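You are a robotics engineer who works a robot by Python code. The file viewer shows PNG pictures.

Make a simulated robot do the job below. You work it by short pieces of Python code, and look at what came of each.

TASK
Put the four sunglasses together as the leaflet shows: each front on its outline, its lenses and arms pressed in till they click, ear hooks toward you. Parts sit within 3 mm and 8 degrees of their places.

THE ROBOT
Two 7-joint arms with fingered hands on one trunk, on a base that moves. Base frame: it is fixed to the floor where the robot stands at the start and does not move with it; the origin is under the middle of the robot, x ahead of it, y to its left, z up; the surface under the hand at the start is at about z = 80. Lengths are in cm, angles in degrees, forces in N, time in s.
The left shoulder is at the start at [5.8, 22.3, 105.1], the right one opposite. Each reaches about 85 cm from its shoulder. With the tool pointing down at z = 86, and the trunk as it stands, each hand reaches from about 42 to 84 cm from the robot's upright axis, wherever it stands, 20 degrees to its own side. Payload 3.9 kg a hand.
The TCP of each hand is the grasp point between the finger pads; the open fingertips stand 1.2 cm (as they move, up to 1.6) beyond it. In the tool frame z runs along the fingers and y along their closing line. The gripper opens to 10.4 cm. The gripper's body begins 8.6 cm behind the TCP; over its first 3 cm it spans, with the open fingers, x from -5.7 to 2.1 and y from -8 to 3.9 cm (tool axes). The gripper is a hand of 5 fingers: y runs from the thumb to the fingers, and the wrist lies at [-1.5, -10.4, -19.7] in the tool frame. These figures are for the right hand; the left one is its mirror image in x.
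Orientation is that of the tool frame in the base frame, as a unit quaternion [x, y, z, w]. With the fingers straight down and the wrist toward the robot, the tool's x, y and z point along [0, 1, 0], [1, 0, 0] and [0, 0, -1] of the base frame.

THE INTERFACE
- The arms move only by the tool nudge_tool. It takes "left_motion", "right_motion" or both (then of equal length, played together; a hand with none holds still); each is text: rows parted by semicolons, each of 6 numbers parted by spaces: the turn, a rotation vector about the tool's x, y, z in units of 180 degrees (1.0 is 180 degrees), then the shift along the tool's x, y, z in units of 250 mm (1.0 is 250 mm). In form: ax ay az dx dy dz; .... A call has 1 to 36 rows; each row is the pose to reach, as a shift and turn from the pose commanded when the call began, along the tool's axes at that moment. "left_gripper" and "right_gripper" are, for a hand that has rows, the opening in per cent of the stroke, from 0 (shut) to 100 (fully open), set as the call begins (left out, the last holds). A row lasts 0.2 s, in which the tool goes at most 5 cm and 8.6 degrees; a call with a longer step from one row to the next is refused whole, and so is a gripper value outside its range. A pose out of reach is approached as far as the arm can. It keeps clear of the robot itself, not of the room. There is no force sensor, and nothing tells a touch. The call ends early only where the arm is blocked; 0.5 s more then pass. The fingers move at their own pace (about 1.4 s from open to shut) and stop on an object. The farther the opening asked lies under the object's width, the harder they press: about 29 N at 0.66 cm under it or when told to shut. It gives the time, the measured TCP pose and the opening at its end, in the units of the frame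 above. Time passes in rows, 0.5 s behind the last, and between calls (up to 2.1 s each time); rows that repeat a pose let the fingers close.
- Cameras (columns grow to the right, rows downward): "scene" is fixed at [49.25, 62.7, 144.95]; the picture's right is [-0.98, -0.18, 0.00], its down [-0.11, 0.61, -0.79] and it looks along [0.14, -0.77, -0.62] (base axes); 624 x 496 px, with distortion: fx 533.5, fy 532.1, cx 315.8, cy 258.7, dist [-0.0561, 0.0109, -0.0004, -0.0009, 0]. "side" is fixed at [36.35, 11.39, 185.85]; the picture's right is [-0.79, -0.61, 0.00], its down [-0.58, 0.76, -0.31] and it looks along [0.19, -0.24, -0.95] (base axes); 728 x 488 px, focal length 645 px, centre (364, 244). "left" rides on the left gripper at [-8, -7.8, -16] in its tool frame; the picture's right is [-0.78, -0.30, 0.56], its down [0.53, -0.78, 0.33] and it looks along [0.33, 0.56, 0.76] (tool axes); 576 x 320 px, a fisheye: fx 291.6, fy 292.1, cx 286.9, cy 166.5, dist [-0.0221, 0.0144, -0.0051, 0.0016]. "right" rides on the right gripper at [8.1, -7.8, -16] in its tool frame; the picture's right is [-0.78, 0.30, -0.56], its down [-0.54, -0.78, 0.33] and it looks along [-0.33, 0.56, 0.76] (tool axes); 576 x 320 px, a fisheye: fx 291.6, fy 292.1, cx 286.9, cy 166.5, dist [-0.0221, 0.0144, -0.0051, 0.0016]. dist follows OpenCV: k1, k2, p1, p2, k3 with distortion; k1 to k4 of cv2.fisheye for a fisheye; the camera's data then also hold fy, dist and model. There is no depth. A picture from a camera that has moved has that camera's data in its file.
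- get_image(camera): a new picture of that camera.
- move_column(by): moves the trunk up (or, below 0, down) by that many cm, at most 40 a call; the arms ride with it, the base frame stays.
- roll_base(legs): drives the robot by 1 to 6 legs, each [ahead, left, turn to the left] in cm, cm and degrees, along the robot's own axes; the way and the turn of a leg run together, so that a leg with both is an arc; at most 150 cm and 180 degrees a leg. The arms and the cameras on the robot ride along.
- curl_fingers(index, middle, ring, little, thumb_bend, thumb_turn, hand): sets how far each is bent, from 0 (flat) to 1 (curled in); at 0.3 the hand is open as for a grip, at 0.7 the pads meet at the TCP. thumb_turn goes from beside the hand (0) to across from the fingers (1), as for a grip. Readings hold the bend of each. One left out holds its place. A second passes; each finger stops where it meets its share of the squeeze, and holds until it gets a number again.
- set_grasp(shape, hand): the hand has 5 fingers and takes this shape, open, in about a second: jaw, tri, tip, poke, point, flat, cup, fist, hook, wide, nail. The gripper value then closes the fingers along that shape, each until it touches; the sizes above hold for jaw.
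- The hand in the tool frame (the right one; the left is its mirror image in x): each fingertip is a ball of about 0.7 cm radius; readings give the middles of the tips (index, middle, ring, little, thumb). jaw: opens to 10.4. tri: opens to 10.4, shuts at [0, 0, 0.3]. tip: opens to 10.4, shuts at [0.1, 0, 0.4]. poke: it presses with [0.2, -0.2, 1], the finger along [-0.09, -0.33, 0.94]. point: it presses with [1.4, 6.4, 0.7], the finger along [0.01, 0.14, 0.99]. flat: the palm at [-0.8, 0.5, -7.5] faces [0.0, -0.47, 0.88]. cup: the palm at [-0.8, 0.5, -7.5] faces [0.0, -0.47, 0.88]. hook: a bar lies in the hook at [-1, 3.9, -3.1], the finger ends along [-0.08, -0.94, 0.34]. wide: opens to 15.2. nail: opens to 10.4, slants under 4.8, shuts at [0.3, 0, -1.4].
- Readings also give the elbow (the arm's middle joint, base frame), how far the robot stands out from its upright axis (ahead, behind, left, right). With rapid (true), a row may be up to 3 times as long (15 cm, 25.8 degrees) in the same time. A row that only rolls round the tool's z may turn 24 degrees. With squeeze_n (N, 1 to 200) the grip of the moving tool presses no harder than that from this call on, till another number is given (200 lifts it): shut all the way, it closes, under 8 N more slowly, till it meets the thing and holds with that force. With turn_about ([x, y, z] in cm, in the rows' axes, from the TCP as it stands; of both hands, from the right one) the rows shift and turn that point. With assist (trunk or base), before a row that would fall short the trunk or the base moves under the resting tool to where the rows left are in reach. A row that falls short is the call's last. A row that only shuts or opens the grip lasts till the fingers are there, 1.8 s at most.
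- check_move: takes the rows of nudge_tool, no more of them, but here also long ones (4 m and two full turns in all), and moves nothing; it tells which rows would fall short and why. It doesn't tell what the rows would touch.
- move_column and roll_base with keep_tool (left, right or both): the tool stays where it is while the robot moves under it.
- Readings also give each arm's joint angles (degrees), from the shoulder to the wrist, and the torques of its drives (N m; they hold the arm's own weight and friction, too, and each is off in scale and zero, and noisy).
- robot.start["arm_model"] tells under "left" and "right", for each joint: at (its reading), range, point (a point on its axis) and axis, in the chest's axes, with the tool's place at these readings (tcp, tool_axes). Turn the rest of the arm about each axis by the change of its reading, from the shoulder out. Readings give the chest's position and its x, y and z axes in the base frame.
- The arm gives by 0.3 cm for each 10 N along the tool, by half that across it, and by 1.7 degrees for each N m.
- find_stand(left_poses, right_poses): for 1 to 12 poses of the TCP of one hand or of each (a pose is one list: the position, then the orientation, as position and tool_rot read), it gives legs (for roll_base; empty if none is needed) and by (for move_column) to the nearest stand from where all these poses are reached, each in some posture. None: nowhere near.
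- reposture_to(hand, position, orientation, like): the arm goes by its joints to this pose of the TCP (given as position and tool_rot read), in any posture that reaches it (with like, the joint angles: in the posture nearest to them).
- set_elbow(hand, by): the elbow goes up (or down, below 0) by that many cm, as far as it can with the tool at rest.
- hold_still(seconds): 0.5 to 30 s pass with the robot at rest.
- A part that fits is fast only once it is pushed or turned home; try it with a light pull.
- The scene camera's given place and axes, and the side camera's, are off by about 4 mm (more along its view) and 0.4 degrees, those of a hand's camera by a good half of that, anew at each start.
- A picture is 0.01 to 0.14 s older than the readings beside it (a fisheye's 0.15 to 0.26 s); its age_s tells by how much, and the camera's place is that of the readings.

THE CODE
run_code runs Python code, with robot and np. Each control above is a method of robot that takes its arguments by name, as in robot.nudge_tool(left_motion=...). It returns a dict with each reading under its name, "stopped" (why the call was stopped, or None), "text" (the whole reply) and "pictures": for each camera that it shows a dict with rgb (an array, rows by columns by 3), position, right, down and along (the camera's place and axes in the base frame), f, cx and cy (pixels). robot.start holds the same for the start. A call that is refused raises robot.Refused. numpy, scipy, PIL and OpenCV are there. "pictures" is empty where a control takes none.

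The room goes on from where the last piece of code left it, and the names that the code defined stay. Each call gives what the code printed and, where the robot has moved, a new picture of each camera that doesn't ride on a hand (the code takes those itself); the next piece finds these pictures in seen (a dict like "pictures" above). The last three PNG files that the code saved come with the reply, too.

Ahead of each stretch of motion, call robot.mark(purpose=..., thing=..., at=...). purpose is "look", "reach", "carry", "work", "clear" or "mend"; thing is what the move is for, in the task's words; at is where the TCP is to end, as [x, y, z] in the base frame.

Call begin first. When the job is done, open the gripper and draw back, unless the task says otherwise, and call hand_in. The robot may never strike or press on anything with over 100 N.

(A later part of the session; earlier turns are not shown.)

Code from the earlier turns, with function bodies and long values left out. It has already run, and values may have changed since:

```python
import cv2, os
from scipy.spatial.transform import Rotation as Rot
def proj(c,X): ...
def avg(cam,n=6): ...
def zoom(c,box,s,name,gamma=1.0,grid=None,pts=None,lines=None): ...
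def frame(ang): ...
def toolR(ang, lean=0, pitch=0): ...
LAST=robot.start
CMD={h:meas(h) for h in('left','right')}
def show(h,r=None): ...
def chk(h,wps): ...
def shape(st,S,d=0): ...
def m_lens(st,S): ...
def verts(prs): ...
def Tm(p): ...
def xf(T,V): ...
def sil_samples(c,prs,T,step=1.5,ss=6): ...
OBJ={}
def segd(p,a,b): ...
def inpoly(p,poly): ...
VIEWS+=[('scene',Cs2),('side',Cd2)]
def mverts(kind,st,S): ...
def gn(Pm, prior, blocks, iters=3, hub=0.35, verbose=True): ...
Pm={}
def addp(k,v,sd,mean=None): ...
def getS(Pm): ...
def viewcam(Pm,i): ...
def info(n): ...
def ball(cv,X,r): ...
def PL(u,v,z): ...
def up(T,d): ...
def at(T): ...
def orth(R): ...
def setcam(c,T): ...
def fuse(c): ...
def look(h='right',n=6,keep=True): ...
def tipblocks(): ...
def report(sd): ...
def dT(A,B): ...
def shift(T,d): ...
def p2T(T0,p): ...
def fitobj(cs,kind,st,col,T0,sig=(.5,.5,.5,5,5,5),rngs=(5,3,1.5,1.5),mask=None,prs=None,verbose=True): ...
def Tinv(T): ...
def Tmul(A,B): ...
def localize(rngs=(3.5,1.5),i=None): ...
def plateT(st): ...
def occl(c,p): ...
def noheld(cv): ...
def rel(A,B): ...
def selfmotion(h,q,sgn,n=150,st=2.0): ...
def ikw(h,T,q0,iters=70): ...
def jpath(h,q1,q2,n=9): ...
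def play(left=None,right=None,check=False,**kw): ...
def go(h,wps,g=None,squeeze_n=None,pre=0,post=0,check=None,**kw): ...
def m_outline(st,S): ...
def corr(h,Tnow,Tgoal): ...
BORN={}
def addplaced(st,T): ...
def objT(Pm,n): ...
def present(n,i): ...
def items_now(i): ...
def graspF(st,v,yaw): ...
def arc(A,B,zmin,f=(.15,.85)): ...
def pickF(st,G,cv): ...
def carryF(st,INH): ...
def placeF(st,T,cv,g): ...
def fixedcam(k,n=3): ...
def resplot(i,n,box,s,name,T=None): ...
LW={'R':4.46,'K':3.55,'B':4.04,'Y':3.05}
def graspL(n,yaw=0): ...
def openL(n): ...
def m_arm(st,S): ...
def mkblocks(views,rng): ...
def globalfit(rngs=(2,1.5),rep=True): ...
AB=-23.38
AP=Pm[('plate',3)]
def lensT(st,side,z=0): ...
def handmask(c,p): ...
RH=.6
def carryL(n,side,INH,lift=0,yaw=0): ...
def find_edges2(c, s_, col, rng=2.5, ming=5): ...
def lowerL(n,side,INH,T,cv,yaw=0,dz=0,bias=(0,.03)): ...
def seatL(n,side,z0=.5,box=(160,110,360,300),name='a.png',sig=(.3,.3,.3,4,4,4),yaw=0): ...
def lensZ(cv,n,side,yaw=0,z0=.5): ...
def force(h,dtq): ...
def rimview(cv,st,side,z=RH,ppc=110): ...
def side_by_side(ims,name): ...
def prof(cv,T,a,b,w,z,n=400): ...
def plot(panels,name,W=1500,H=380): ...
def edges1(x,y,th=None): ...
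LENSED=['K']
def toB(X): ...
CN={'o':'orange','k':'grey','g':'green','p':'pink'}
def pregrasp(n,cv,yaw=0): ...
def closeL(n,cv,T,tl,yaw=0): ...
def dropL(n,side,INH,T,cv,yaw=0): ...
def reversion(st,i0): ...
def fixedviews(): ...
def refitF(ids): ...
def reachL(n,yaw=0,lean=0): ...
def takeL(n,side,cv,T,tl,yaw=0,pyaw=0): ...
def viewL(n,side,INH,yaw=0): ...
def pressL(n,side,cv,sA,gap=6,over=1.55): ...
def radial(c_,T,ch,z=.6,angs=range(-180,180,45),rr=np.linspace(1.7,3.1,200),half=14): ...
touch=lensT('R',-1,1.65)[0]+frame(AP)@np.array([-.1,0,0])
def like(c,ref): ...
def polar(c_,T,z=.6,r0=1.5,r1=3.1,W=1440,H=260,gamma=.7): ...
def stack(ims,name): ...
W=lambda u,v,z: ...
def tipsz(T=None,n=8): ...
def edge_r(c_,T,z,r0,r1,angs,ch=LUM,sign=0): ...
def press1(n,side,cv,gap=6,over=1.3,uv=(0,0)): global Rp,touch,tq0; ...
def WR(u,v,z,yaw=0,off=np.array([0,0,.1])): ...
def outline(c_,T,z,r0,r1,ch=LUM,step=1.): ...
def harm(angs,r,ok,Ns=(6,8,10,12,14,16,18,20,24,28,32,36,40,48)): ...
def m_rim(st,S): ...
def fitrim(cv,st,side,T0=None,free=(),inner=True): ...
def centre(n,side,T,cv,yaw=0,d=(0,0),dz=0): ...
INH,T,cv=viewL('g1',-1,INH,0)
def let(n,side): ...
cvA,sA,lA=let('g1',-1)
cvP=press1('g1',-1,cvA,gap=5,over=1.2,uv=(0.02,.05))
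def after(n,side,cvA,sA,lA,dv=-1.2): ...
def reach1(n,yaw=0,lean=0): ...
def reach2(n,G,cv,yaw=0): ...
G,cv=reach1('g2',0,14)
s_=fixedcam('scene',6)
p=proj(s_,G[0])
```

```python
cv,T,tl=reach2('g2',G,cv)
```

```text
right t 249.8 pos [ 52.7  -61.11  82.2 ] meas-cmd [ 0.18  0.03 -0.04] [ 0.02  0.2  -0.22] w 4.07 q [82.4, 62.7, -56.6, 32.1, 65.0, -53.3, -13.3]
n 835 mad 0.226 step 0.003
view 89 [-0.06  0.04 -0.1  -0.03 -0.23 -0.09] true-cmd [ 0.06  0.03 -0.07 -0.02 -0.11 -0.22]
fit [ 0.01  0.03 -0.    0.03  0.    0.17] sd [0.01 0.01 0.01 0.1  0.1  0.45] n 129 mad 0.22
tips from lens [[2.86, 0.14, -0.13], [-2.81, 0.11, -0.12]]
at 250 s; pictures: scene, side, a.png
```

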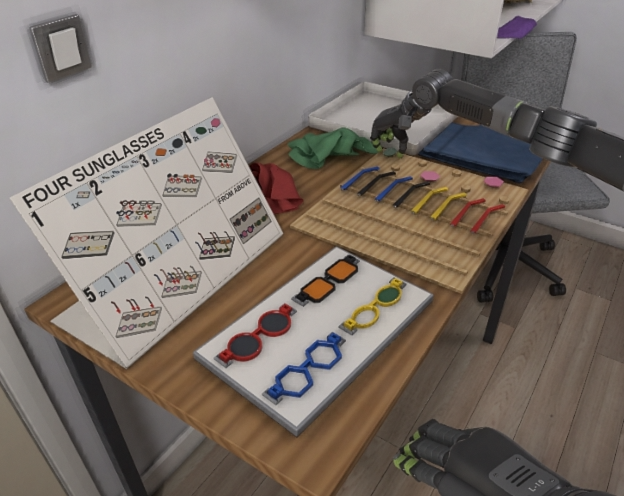

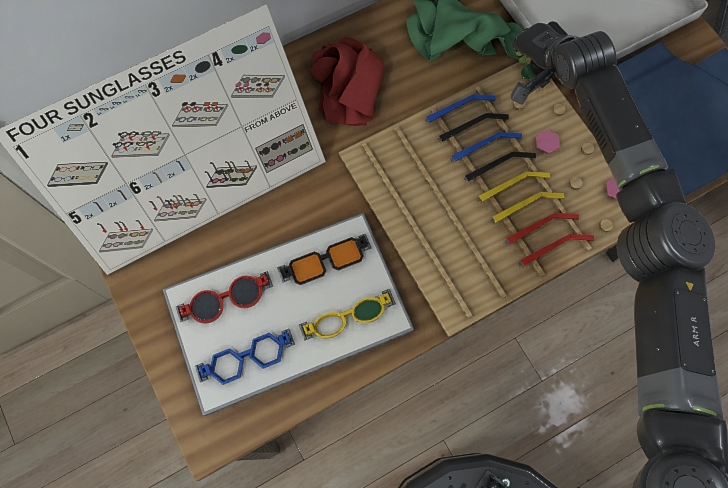

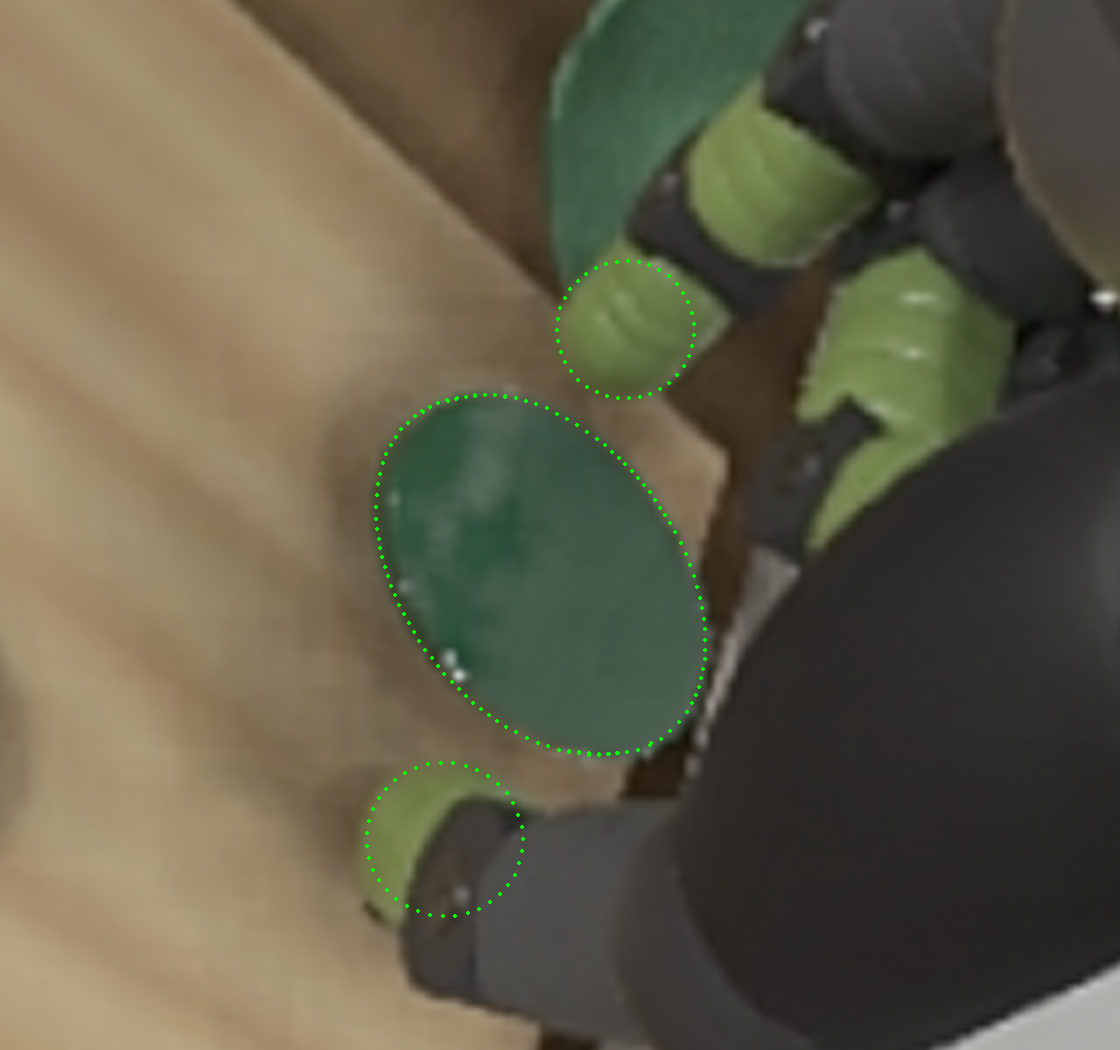

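```python
def take2(n,side,cv,T,tl,yaw=0,pyaw=0):
    global INH
    st=OBJ[n]['st']; INH=closeL(n,cv,T,tl,yaw)
    assert -.75<LAST['right_gripper_width']-LW[st]<.1
    robot.mark(purpose='carry',thing=CN[n[0]]+' lens',at=at(lensT(st,side,1.7)))
    TG=Tmul((lensT(st,side,1.45)[0],lensT(st,side)[1]@frame(pyaw)),Tinv(INH)); d=frame(AP)@np.array([0,-.7,1.3])
    S_=up(CMD['right'],3.5)
    go('right',[S_]+arc(S_,shift(TG,2.4*d),86.3,(.15,.85))+[shift(TG,d)],acc=.7,rnd=2,check=True)
    INH,T,cv=viewL(n,side,INH,pyaw); return T,cv
def lower2(n,side,T,cv,yaw=0,d=(0,0),dz=.1):
    global INH
    st=OBJ[n]['st']; tp=xf(cv['pose'],cv['tips']); tz=((tp[[0,4]]-T[0])@T[1])[:,2].min()
    Tg=lensT(st,side,RH+.66-tz+dz); Tg=(xf(Tg,np.array([d[0],d[1],0])),Tg[1]@frame(yaw))
    go('right',[corr('right',T,Tg)],vmax=.6,acc=.3)
    INH,T,cv=viewL(n,side,INH,yaw); return T,cv
T,cv=take2('g2',1,cv,T,tl); print(fitrim(cv,'Y',1))
```

```text
right t 251.1 pos [ 52.61 -61.33  82.21] meas-cmd [ 0.12 -0.07 -0.08] [ 0.02  0.2  -0.22] w 2.44 q [82.5, 62.8, -56.6, 32.1, 65.0, -53.4, -13.5]
[[-0.09, 1.84, 0.44], [-0.8, -0.21, -5.07], [-2.56, -0.69, -5.89], [-3.68, -0.66, -6.52], [-0.01, -2.11, 0.29]]
right t 257.2 pos [52.39 -1.67 85.01] meas-cmd [-0.05  0.01  0.14] [-0.08 -0.14  0.08] w 0.61 q [102.6, 28.6, -94.7, 100.4, 56.9, -106.5, 95.0]
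n 1010 mad 0.29 step 0.003
view 90 [-0.02  0.06 -0.01 -0.06  0.09  0.04] true-cmd [-0.07  0.05  0.11 -0.24 -0.02  0.2 ]
fit [-0.05 -0.04  0.01  0.06  0.    1.  ] sd [0.06 0.04 0.04 0.59 0.4  2.83] n 4 mad 0.26
lens in rim frame [-0.13 -0.74  2.87 -0.13 -0.14  1.2 ] tips in lens frame [[0.61, 0.22, -0.11], [-0.67, 0.18, 0.05]]
({0: -0.003, 1: 0.043, 'b': 0.185}, 271, 0.2, np.float64(0.005))
at 257 s; pictures: scene, side, a.png
```

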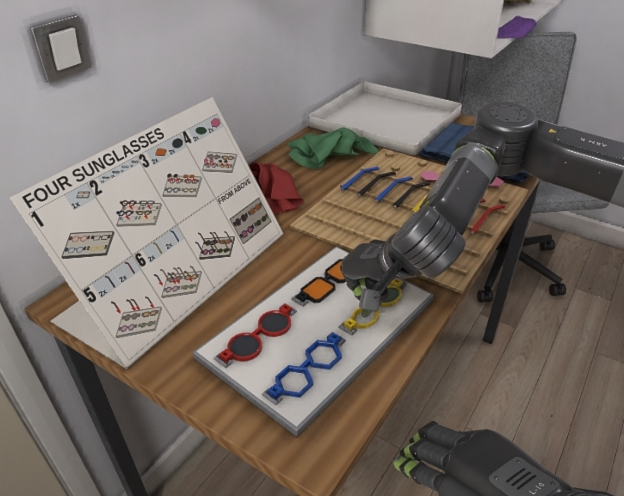

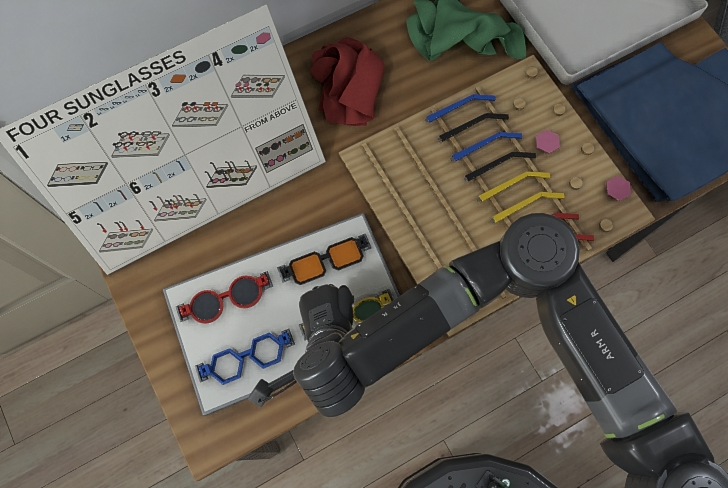

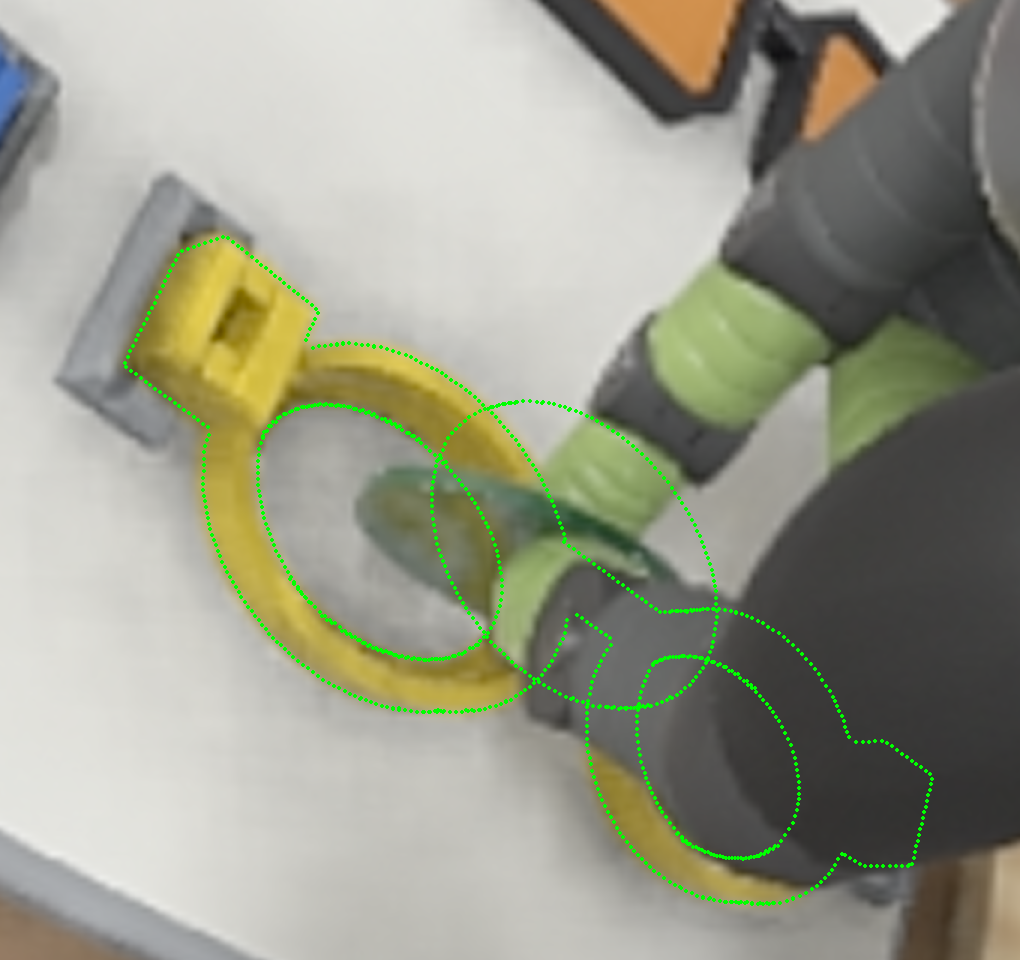

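```python
c1=avg('right',1); c2=avg('right',6); s_=fixedcam('scene',8); l_=avg('left',8)
side_by_side([zoom(c_,(210,170,320,270),6.5,None,.7) for c_ in(c1,c2)],'a.png')
P_=CMD['right'][0]
p=proj(s_,P_); zoom(s_,(p[0]-35,p[1]-25,p[0]+35,p[1]+30),14,'b.png',.7)
p=proj(l_,P_); zoom(l_,(p[0]-40,p[1]-30,p[0]+40,p[1]+35),13,'c.png',.7)
print(LAST['right_fingertips'],LAST['right_gripper_width'],LAST['right_bend'])
```

```text
[[0.2, 0.47, 0.32], [-0.88, -0.25, -5.92], [-2.53, -0.34, -6.51], [-3.72, -0.5, -7.01], [0.06, -0.8, 0.17]] 0.61 [0.71, 1.0, 1.0, 1.0, 0.68, 1.0]
at 257 s; pictures: a.png, b.png, c.png
```

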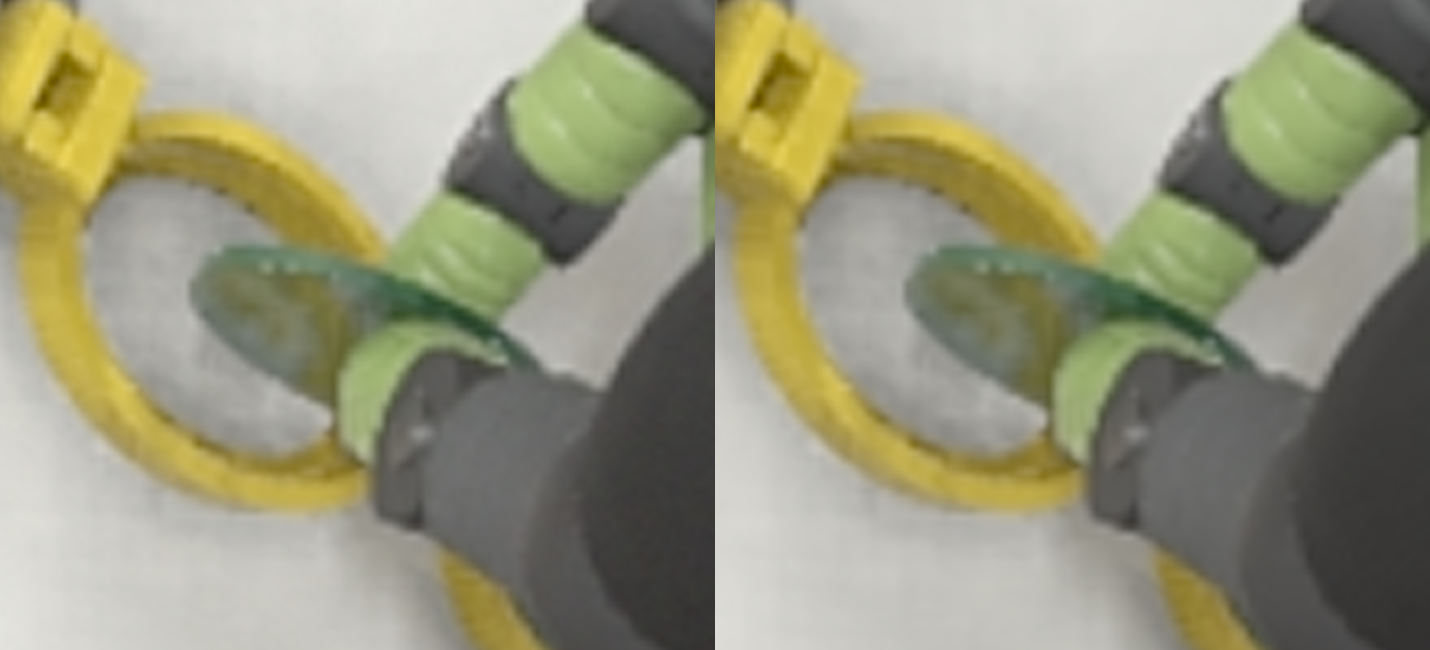

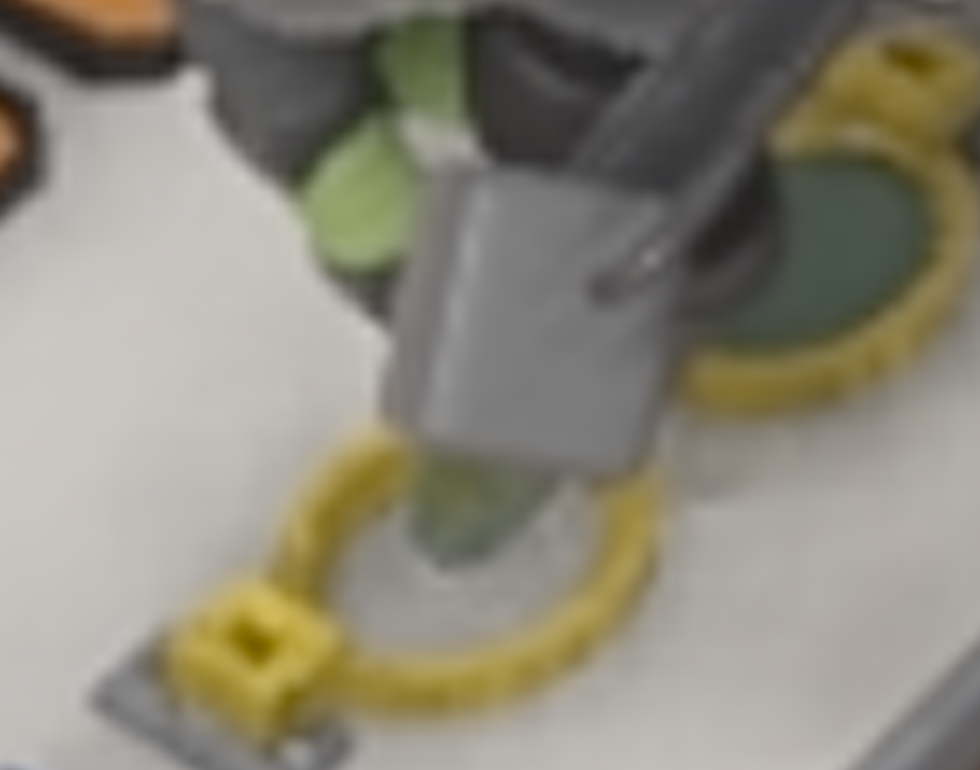

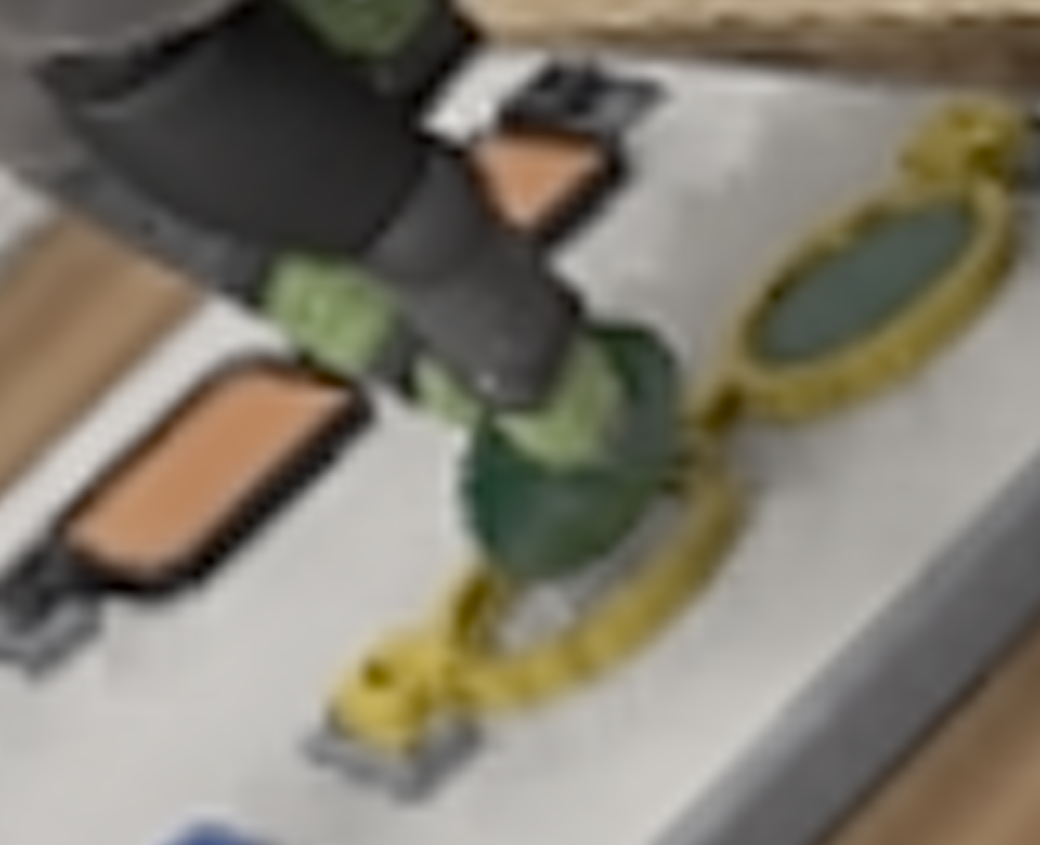

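```python
c=look(n=10); c['lensed']=list(LENSED); cvR=localize()
c=look('left',10); c['lensed']=list(LENSED); cvLf=localize()
print(LAST['trunk travel left (down, up)'])
TY=lensT('Y',1); tp=xf(cvR['pose'],cvR['tips']); print(np.round((tp[[0,4]]-TY[0])@TY[1],2))
# hand-picked outline points (zoomed picture coordinates -> pixels)
ptsR=np.array([(190,290),(197,268),(215,251),(245,244),(290,248),(340,259),(385,273),(430,292),(480,321),(520,347),(541,368),(200,318),(230,348),(270,374),(320,401)])/6.5+[210,170]-.5
p=proj(l_,P_); o=np.array([int(p[0]-40),int(p[1]-30)])
ptsL=np.array([(463,480),(470,525),(495,565),(535,580),(580,568),(625,535),(660,490),(682,430),(682,380),(660,338),(620,322),(478,425)])/13+o-.5
prsY=[(shape('Y',getS(Pm),0),-.1,.1)]; VY=verts(prsY)
def Tof(x): return (xf(TY,x[:3]),TY[1]@Rot.from_euler('z',x[5],degrees=True).as_matrix()@Rot.from_euler('y',-90+x[4],degrees=True).as_matrix()@Rot.from_euler('z',x[3],degrees=True).as_matrix())
def res(x):
    out=[]
    for c_,pts,w in((cvR,ptsR,1),(cvLf,ptsL,.6)):
        h=cv2.convexHull((proj(c_,xf(Tof(x),VY))).astype(np.float32)); out+=[w*cv2.pointPolygonTest(h,(float(a),float(b)),True) for a,b in pts]
    mid=(tp[0]*.76+tp[4]*.68)/1.44; T=Tof(x); out.append((mid-T[0])@T[1][:,2]/.08)
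    return np.array(out)
from scipy.optimize import least_squares
x0=np.r_[((tp[0]+tp[4])/2-TY[0])@TY[1],0,0,0]
r=least_squares(res,x0,diff_step=None,x_scale=[.1,.1,.1,3,3,3],jac=lambda x:np.array([(res(x+d)-res(x-d))/(2*d.sum()) for d in np.diag([.01,.01,.01,.3,.3,.3])]).T)
print(np.round(r.x,2),np.round(r.fun,2),np.round(np.sqrt(np.diag(np.linalg.inv(r.jac.T@r.jac)))*.3,2)); Tv=Tof(r.x)
print('normal in rim frame',np.round(Tv[1][:,2]@TY[1],2),'major',np.round(Tv[1][:,1]@TY[1],2))
side_by_side([zoom(cvR,(210,170,320,270),6.5,None,.7,pts=sil_samples(cvR,prsY,Tv)['p']),zoom(cvLf,(o[0]+20,o[1]+10,o[0]+70,o[1]+60),13,None,.7,pts=sil_samples(cvLf,prsY,Tv)['p'])],'a.png')
```

```text
n 1015 mad 0.29 step 0.004
view 91 [-0.02  0.06 -0.01 -0.07  0.09  0.04] true-cmd [-0.07  0.05  0.11 -0.24 -0.03  0.19]
n 450 mad 0.157 step 0.0
view 92 [-0.   -0.03  0.07 -0.05 -0.01  0.02] true-cmd [ 0.1  -0.    0.12 -0.06  0.11 -0.18]
[-17.5, 21.6]
[[ 0.47 -0.5   2.76]
 [-0.81 -0.57  2.92]]
[-0.18 -0.73  1.95  2.87  4.4   3.27] [-0.19  0.15  0.05 -0.18 -0.07 -0.02 -0.14 -0.12  0.24 -0.06  0.02 -0.22
 -0.09  0.12  0.08  0.24  0.44  0.36  0.14  0.18  0.17  0.09  0.06  0.01
 -0.02  0.09  0.2   0.1 ] [0.02 0.03 0.03 2.02 0.34 0.77]
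normal in rim frame [-1.   -0.06  0.08] major [-0.06  1.   -0.05]
at 257 s; pictures: a.png
```

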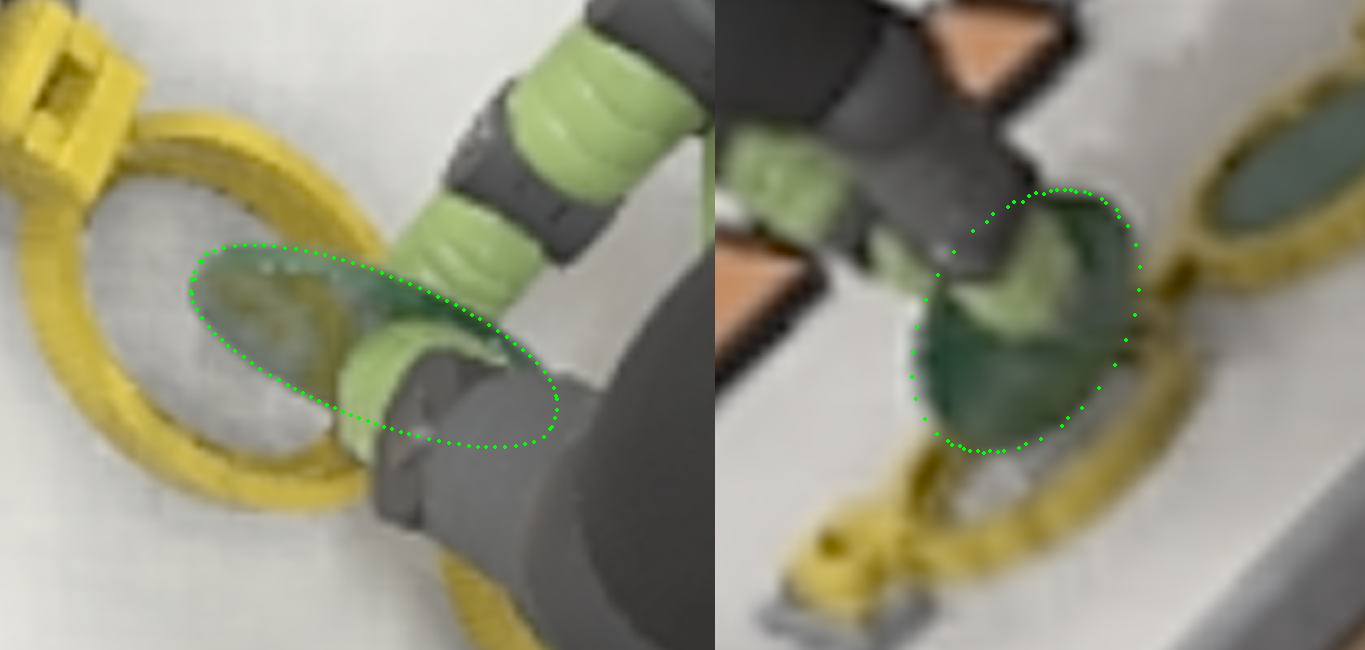

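```python
INV=Tmul(Tinv(cvR['pose']),Tv)
def Tstand(u0,v0,z0,tilt):
    R=TY[1]@Rot.from_euler('y',-90+tilt,degrees=True).as_matrix()
    foot=np.array([-Pm['Yu'],0,-.1]); return (xf(TY,np.array([u0,v0,z0]))-R@foot,R)
print('foot now',np.round((xf(Tv,np.array([-Pm['Yu'],0,-.1]))-TY[0])@TY[1],2))
for tl_ in(4.4,8,12):
    Gh=Tmul(Tstand(-1.65,.03,.6,tl_),Tinv(INV))
    print(tl_,chk('right',[up(CMD['right'],.7),up(Gh,.6),Gh,shift(Gh,frame(AP)@np.array([.5,0,0])),shift(Gh,frame(AP)@np.array([1.,0,3]))]).split('\n')[0][:250])
```

```text
foot now [-0.2  -0.81  0.42]
4.4 every row is in reach
8 every row is in reach
12 every row is in reach
at 257 s; pictures: scene, side
```

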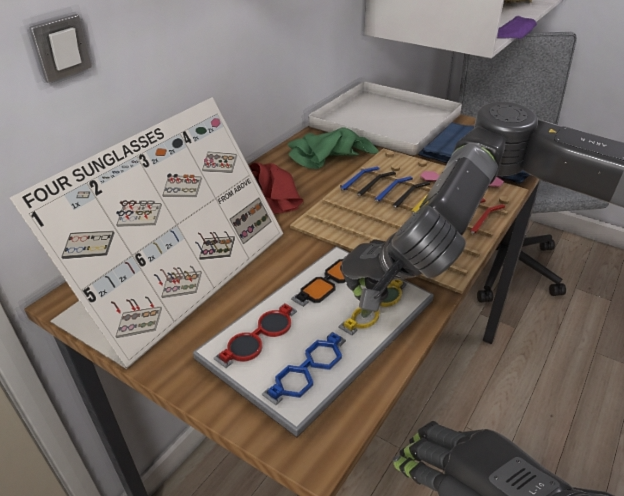

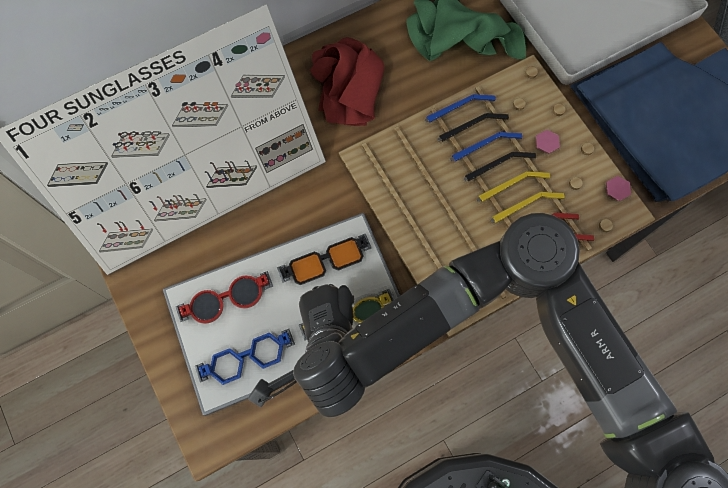

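```python
robot.mark(purpose='mend',thing='green lens',at=at(Tmul(Tstand(-1.65,.03,.6,12),Tinv(INV))))
Gh=corr('right',Tv,Tstand(-1.65,.03,.6,12))
go('right',[up(CMD['right'],.8),up(Gh,.9),up(Gh,.35)],vmax=.7,acc=.35,rnd=.3,wmax=3)
c=look(n=10); c['lensed']=list(LENSED); c['held']=[(prsY,INV)]; cvR=localize()
c=look('left',10); c['lensed']=list(LENSED); cvLf=localize()
Tv=Tmul(cvR['pose'],INV)
def standinfo(Tv): print('foot',np.round((xf(Tv,np.array([-Pm['Yu'],0,-.1]))-TY[0])@TY[1],2),'centre',np.round((Tv[0]-TY[0])@TY[1],2),'normal',np.round(Tv[1][:,2]@TY[1],3),'major',np.round(Tv[1][:,1]@TY[1],3))
standinfo(Tv); print(fitrim(cvR,'Y',1))
def showV(Tv):
    p=proj(cvLf,Tv[0]); 
    side_by_side([zoom(cvR,(200,170,320,280),6.5,None,.7,pts=sil_samples(cvR,prsY,Tv,3)['p']),zoom(cvLf,(p[0]-25,p[1]-25,p[0]+25,p[1]+25),14,None,.7,pts=sil_samples(cvLf,prsY,Tv,2)['p'])],'a.png')
showV(Tv)
```

```text
right t 259.0 pos [51.94 -0.48 85.4 ] meas-cmd [0.09 0.04 0.05] [-0.02  0.18  0.16] w 0.61 q [106.6, 28.0, -97.5, 96.1, 68.5, -101.6, 96.9]
n 1157 mad 0.247 step 0.001
view 93 [-0.01 -0.02  0.02  0.05  0.05 -0.06] true-cmd [-0.   -0.03  0.04  0.    0.22  0.08]
n 450 mad 0.153 step 0.0
view 94 [-0.   -0.05  0.04 -0.06 -0.    0.03] true-cmd [ 0.09 -0.02  0.11 -0.07  0.12 -0.18]
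foot [-1.58 -0.    0.87] centre [-1.35 -0.    2.39] normal [-0.977  0.002  0.214] major [0.002 1.    0.001]
({0: -0.002, 1: 0.039, 'b': 0.162}, 195, 0.24, np.float64(0.006))
at 259 s; pictures: scene, side, a.png
```

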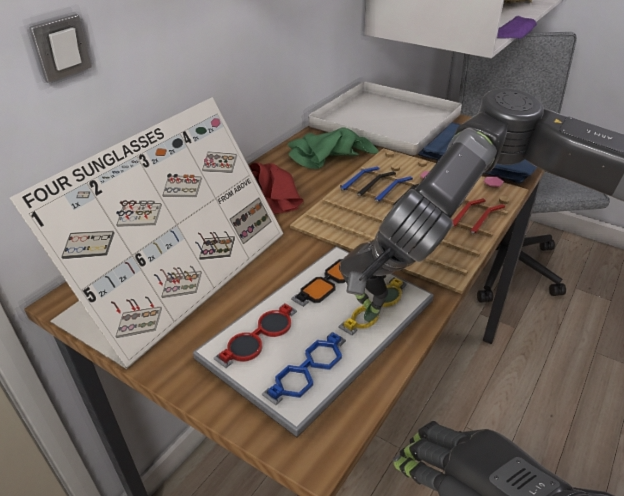

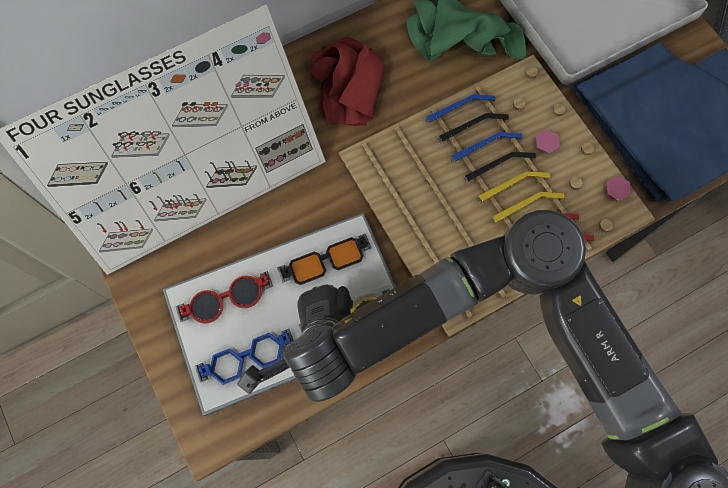

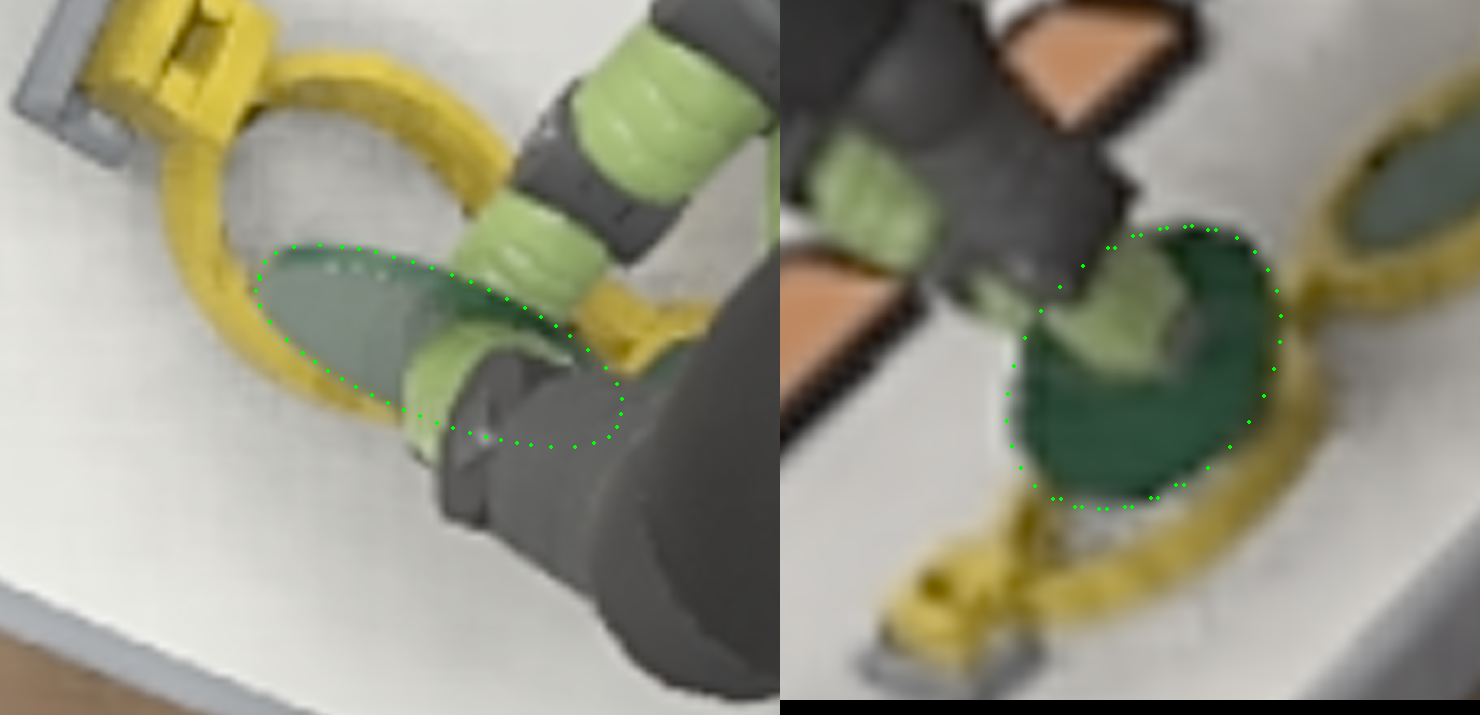

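```python
go('right',[shift(CMD['right'],frame(AP)@np.array([-.12,.05,-.42]))],vmax=.25,acc=.2)
c=look(n=10); c['lensed']=list(LENSED); c['held']=[(prsY,INV)]; cvR=localize()
c=look('left',10); c['lensed']=list(LENSED); cvLf=localize()
Tv=Tmul(cvR['pose'],INV); standinfo(Tv); print(fitrim(cvR,'Y',1)); showV(Tv)
```

```text
right t 260.1 pos [51.83 -0.35 85.08] meas-cmd [0.06 0.07 0.15] [0.13 0.14 0.14] w 0.67 q [106.2, 27.8, -97.6, 96.1, 68.2, -101.5, 97.3]
n 1124 mad 0.228 step 0.002
view 95 [ 0.04 -0.03 -0.   -0.04  0.05 -0.07] true-cmd [ 0.07 -0.01  0.12  0.02  0.13  0.07]
n 441 mad 0.146 step 0.0
view 96 [ 0.   -0.04  0.06 -0.05 -0.01  0.01] true-cmd [ 0.09 -0.    0.13 -0.06  0.1  -0.19]
foot [-1.65  0.11  0.52] centre [-1.42  0.11  2.04] normal [-0.977  0.002  0.212] major [0.002 1.    0.002]
({0: -0.002, 1: 0.037, 'b': 0.175}, 145, 0.21, np.float64(0.007))
at 260 s; pictures: scene, side, a.png
```

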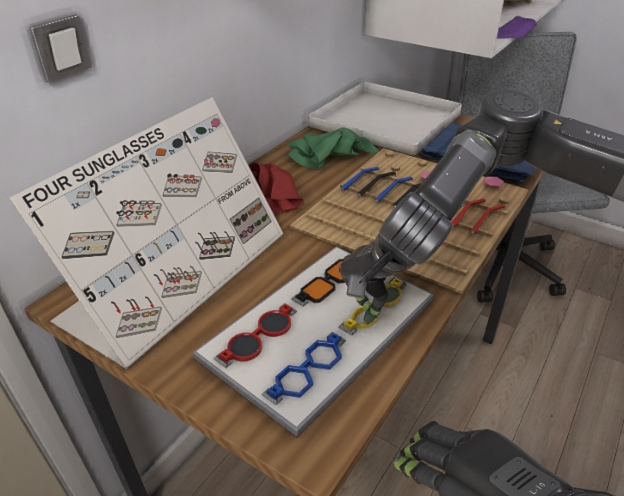

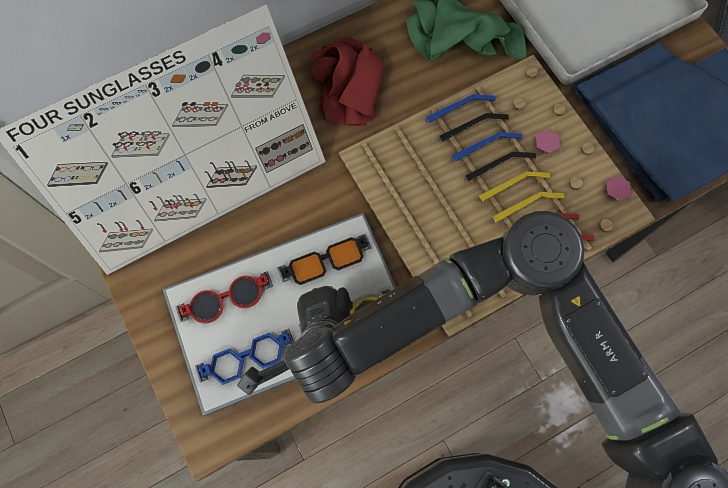

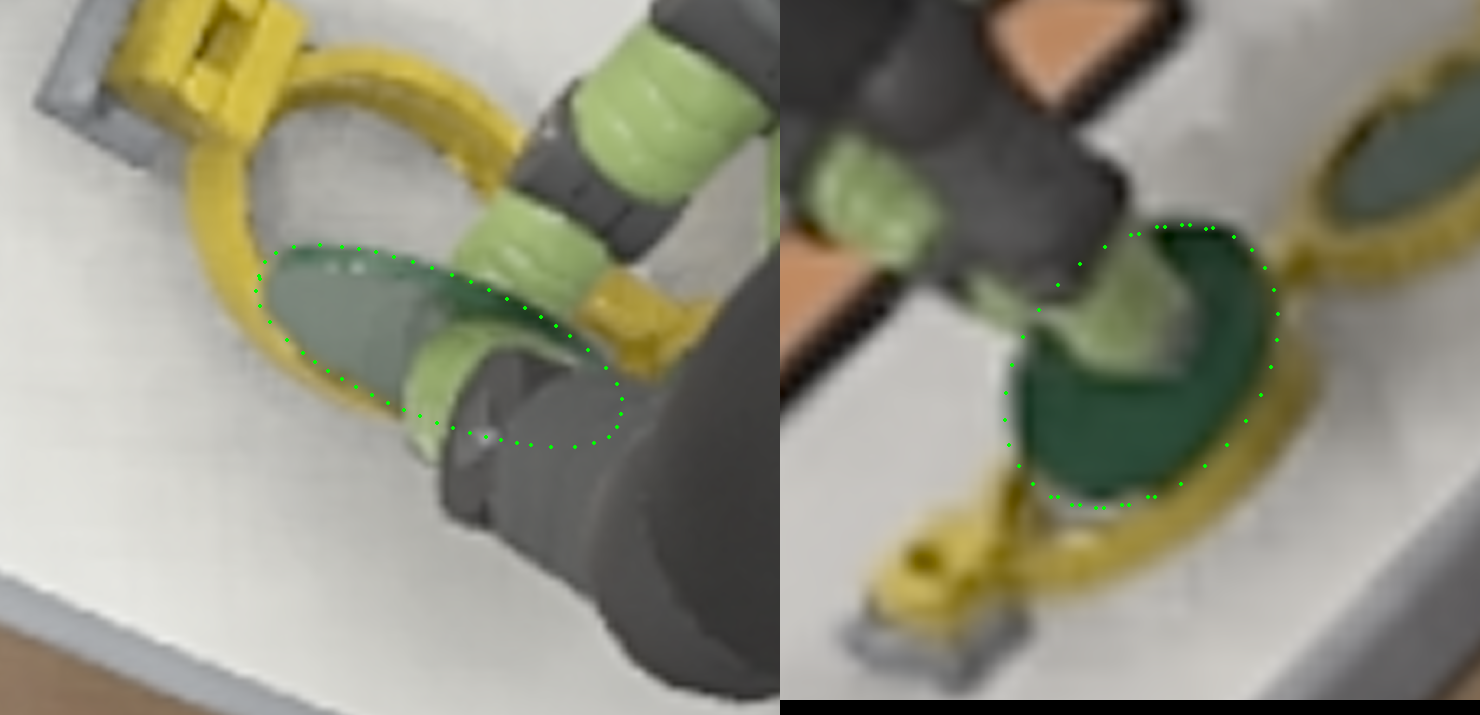

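```python
play(right=[CMD['right']],rg=10); show('right')
c=look(n=8); c['lensed']=list(LENSED); c['held']=[(prsY,INV)]; cvR=localize()
c=look('left',8); c['lensed']=list(LENSED); cvLf=localize()
showV(Tv); print(LAST['right_fingertips'])
```

```text
right t 260.9 pos [51.82 -0.3  84.76] meas-cmd [ 0.05  0.12 -0.17] [0.08 0.24 0.14] w 0.77 q [106.0, 27.8, -97.6, 96.2, 68.1, -101.4, 97.4]
n 1103 mad 0.215 step 0.001
view 97 [-0.07 -0.03  0.08 -0.05  0.03 -0.08] true-cmd [-0.02  0.05 -0.08  0.03  0.26  0.11]
n 438 mad 0.13 step 0.0
view 98 [-0.02 -0.03  0.03 -0.07  0.    0.02] true-cmd [ 0.11 -0.01  0.08 -0.08  0.14 -0.19]
[[0.12, 0.65, 0.28], [-0.88, -0.25, -5.92], [-2.53, -0.34, -6.51], [-3.72, -0.5, -7.01], [-0.06, -0.94, 0.15]]
at 261 s; pictures: scene, side, a.png
```

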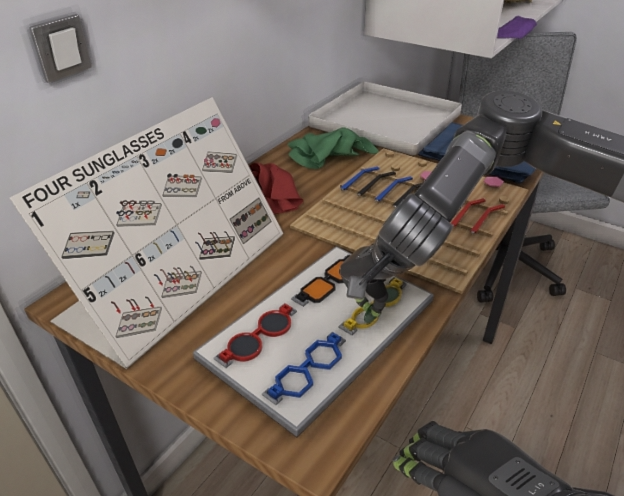

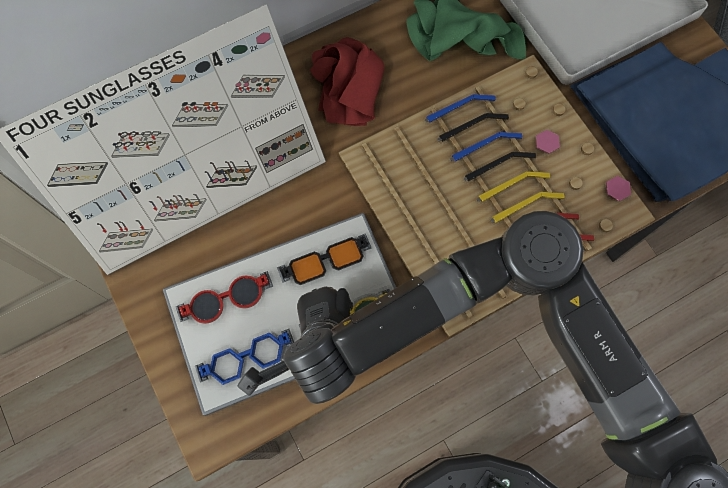

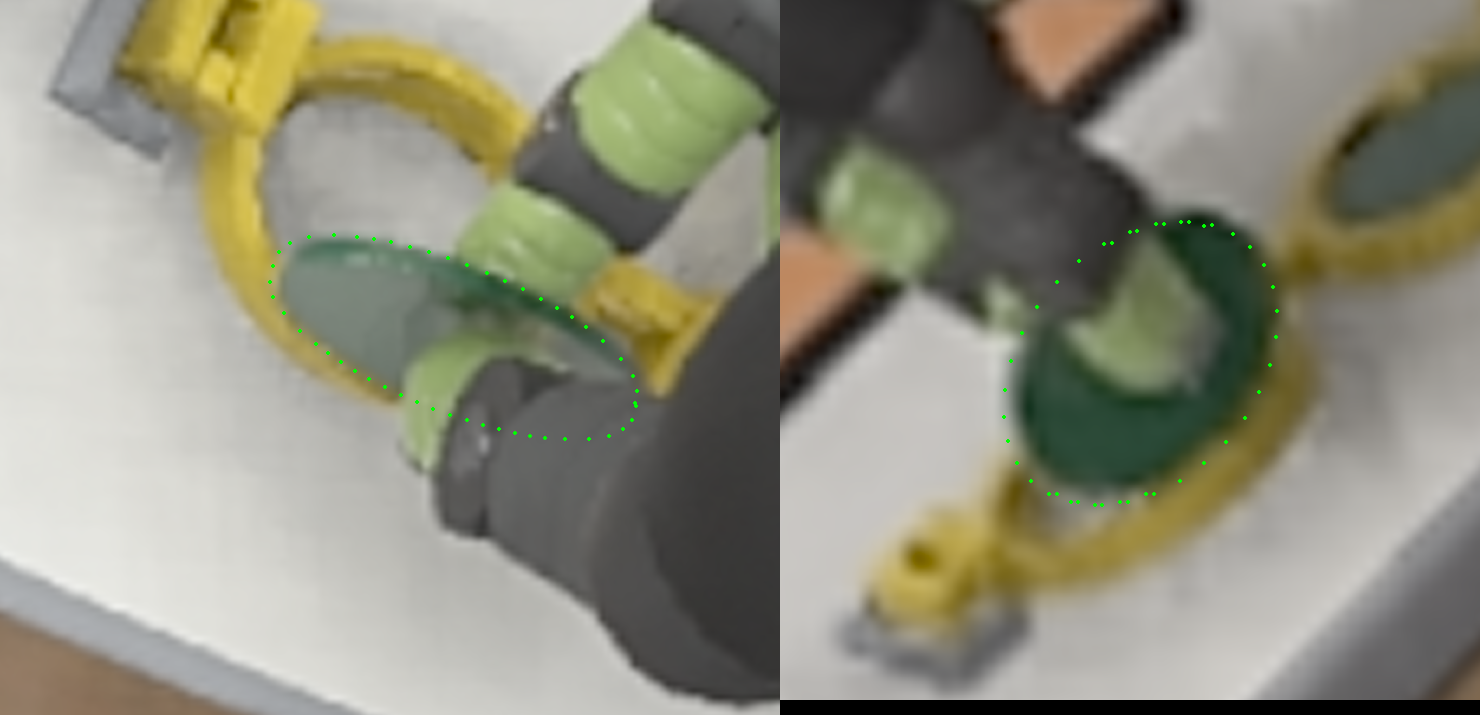

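```python
play(right=[CMD['right']],rg=20); show('right')
c=look(n=8); c['lensed']=list(LENSED); c['held']=[(prsY,INV)]; cvR=localize()
c=look('left',8); c['lensed']=list(LENSED); cvLf=localize()
showV(Tstand(-1.62,.03,.6,28)); print(LAST['right_fingertips'])
```

```text
right t 262.0 pos [51.81 -0.32 84.81] meas-cmd [ 0.04  0.1  -0.12] [0.08 0.24 0.14] w 2.15 q [106.1, 27.8, -97.6, 96.2, 68.1, -101.4, 97.3]
n 1074 mad 0.214 step 0.001
view 99 [-0.07 -0.01  0.03 -0.05  0.03 -0.04] true-cmd [-0.03  0.04 -0.07  0.02  0.24  0.14]
n 441 mad 0.145 step 0.0
view 100 [-0.   -0.03  0.06 -0.05 -0.01  0.01] true-cmd [ 0.1  -0.    0.12 -0.06  0.11 -0.19]
[[0.0, 1.66, 0.44], [-0.86, -0.32, -4.81], [-2.49, -0.73, -5.53], [-3.63, -0.74, -6.15], [0.03, -1.88, 0.33]]
at 262 s; pictures: scene, side, a.png
```

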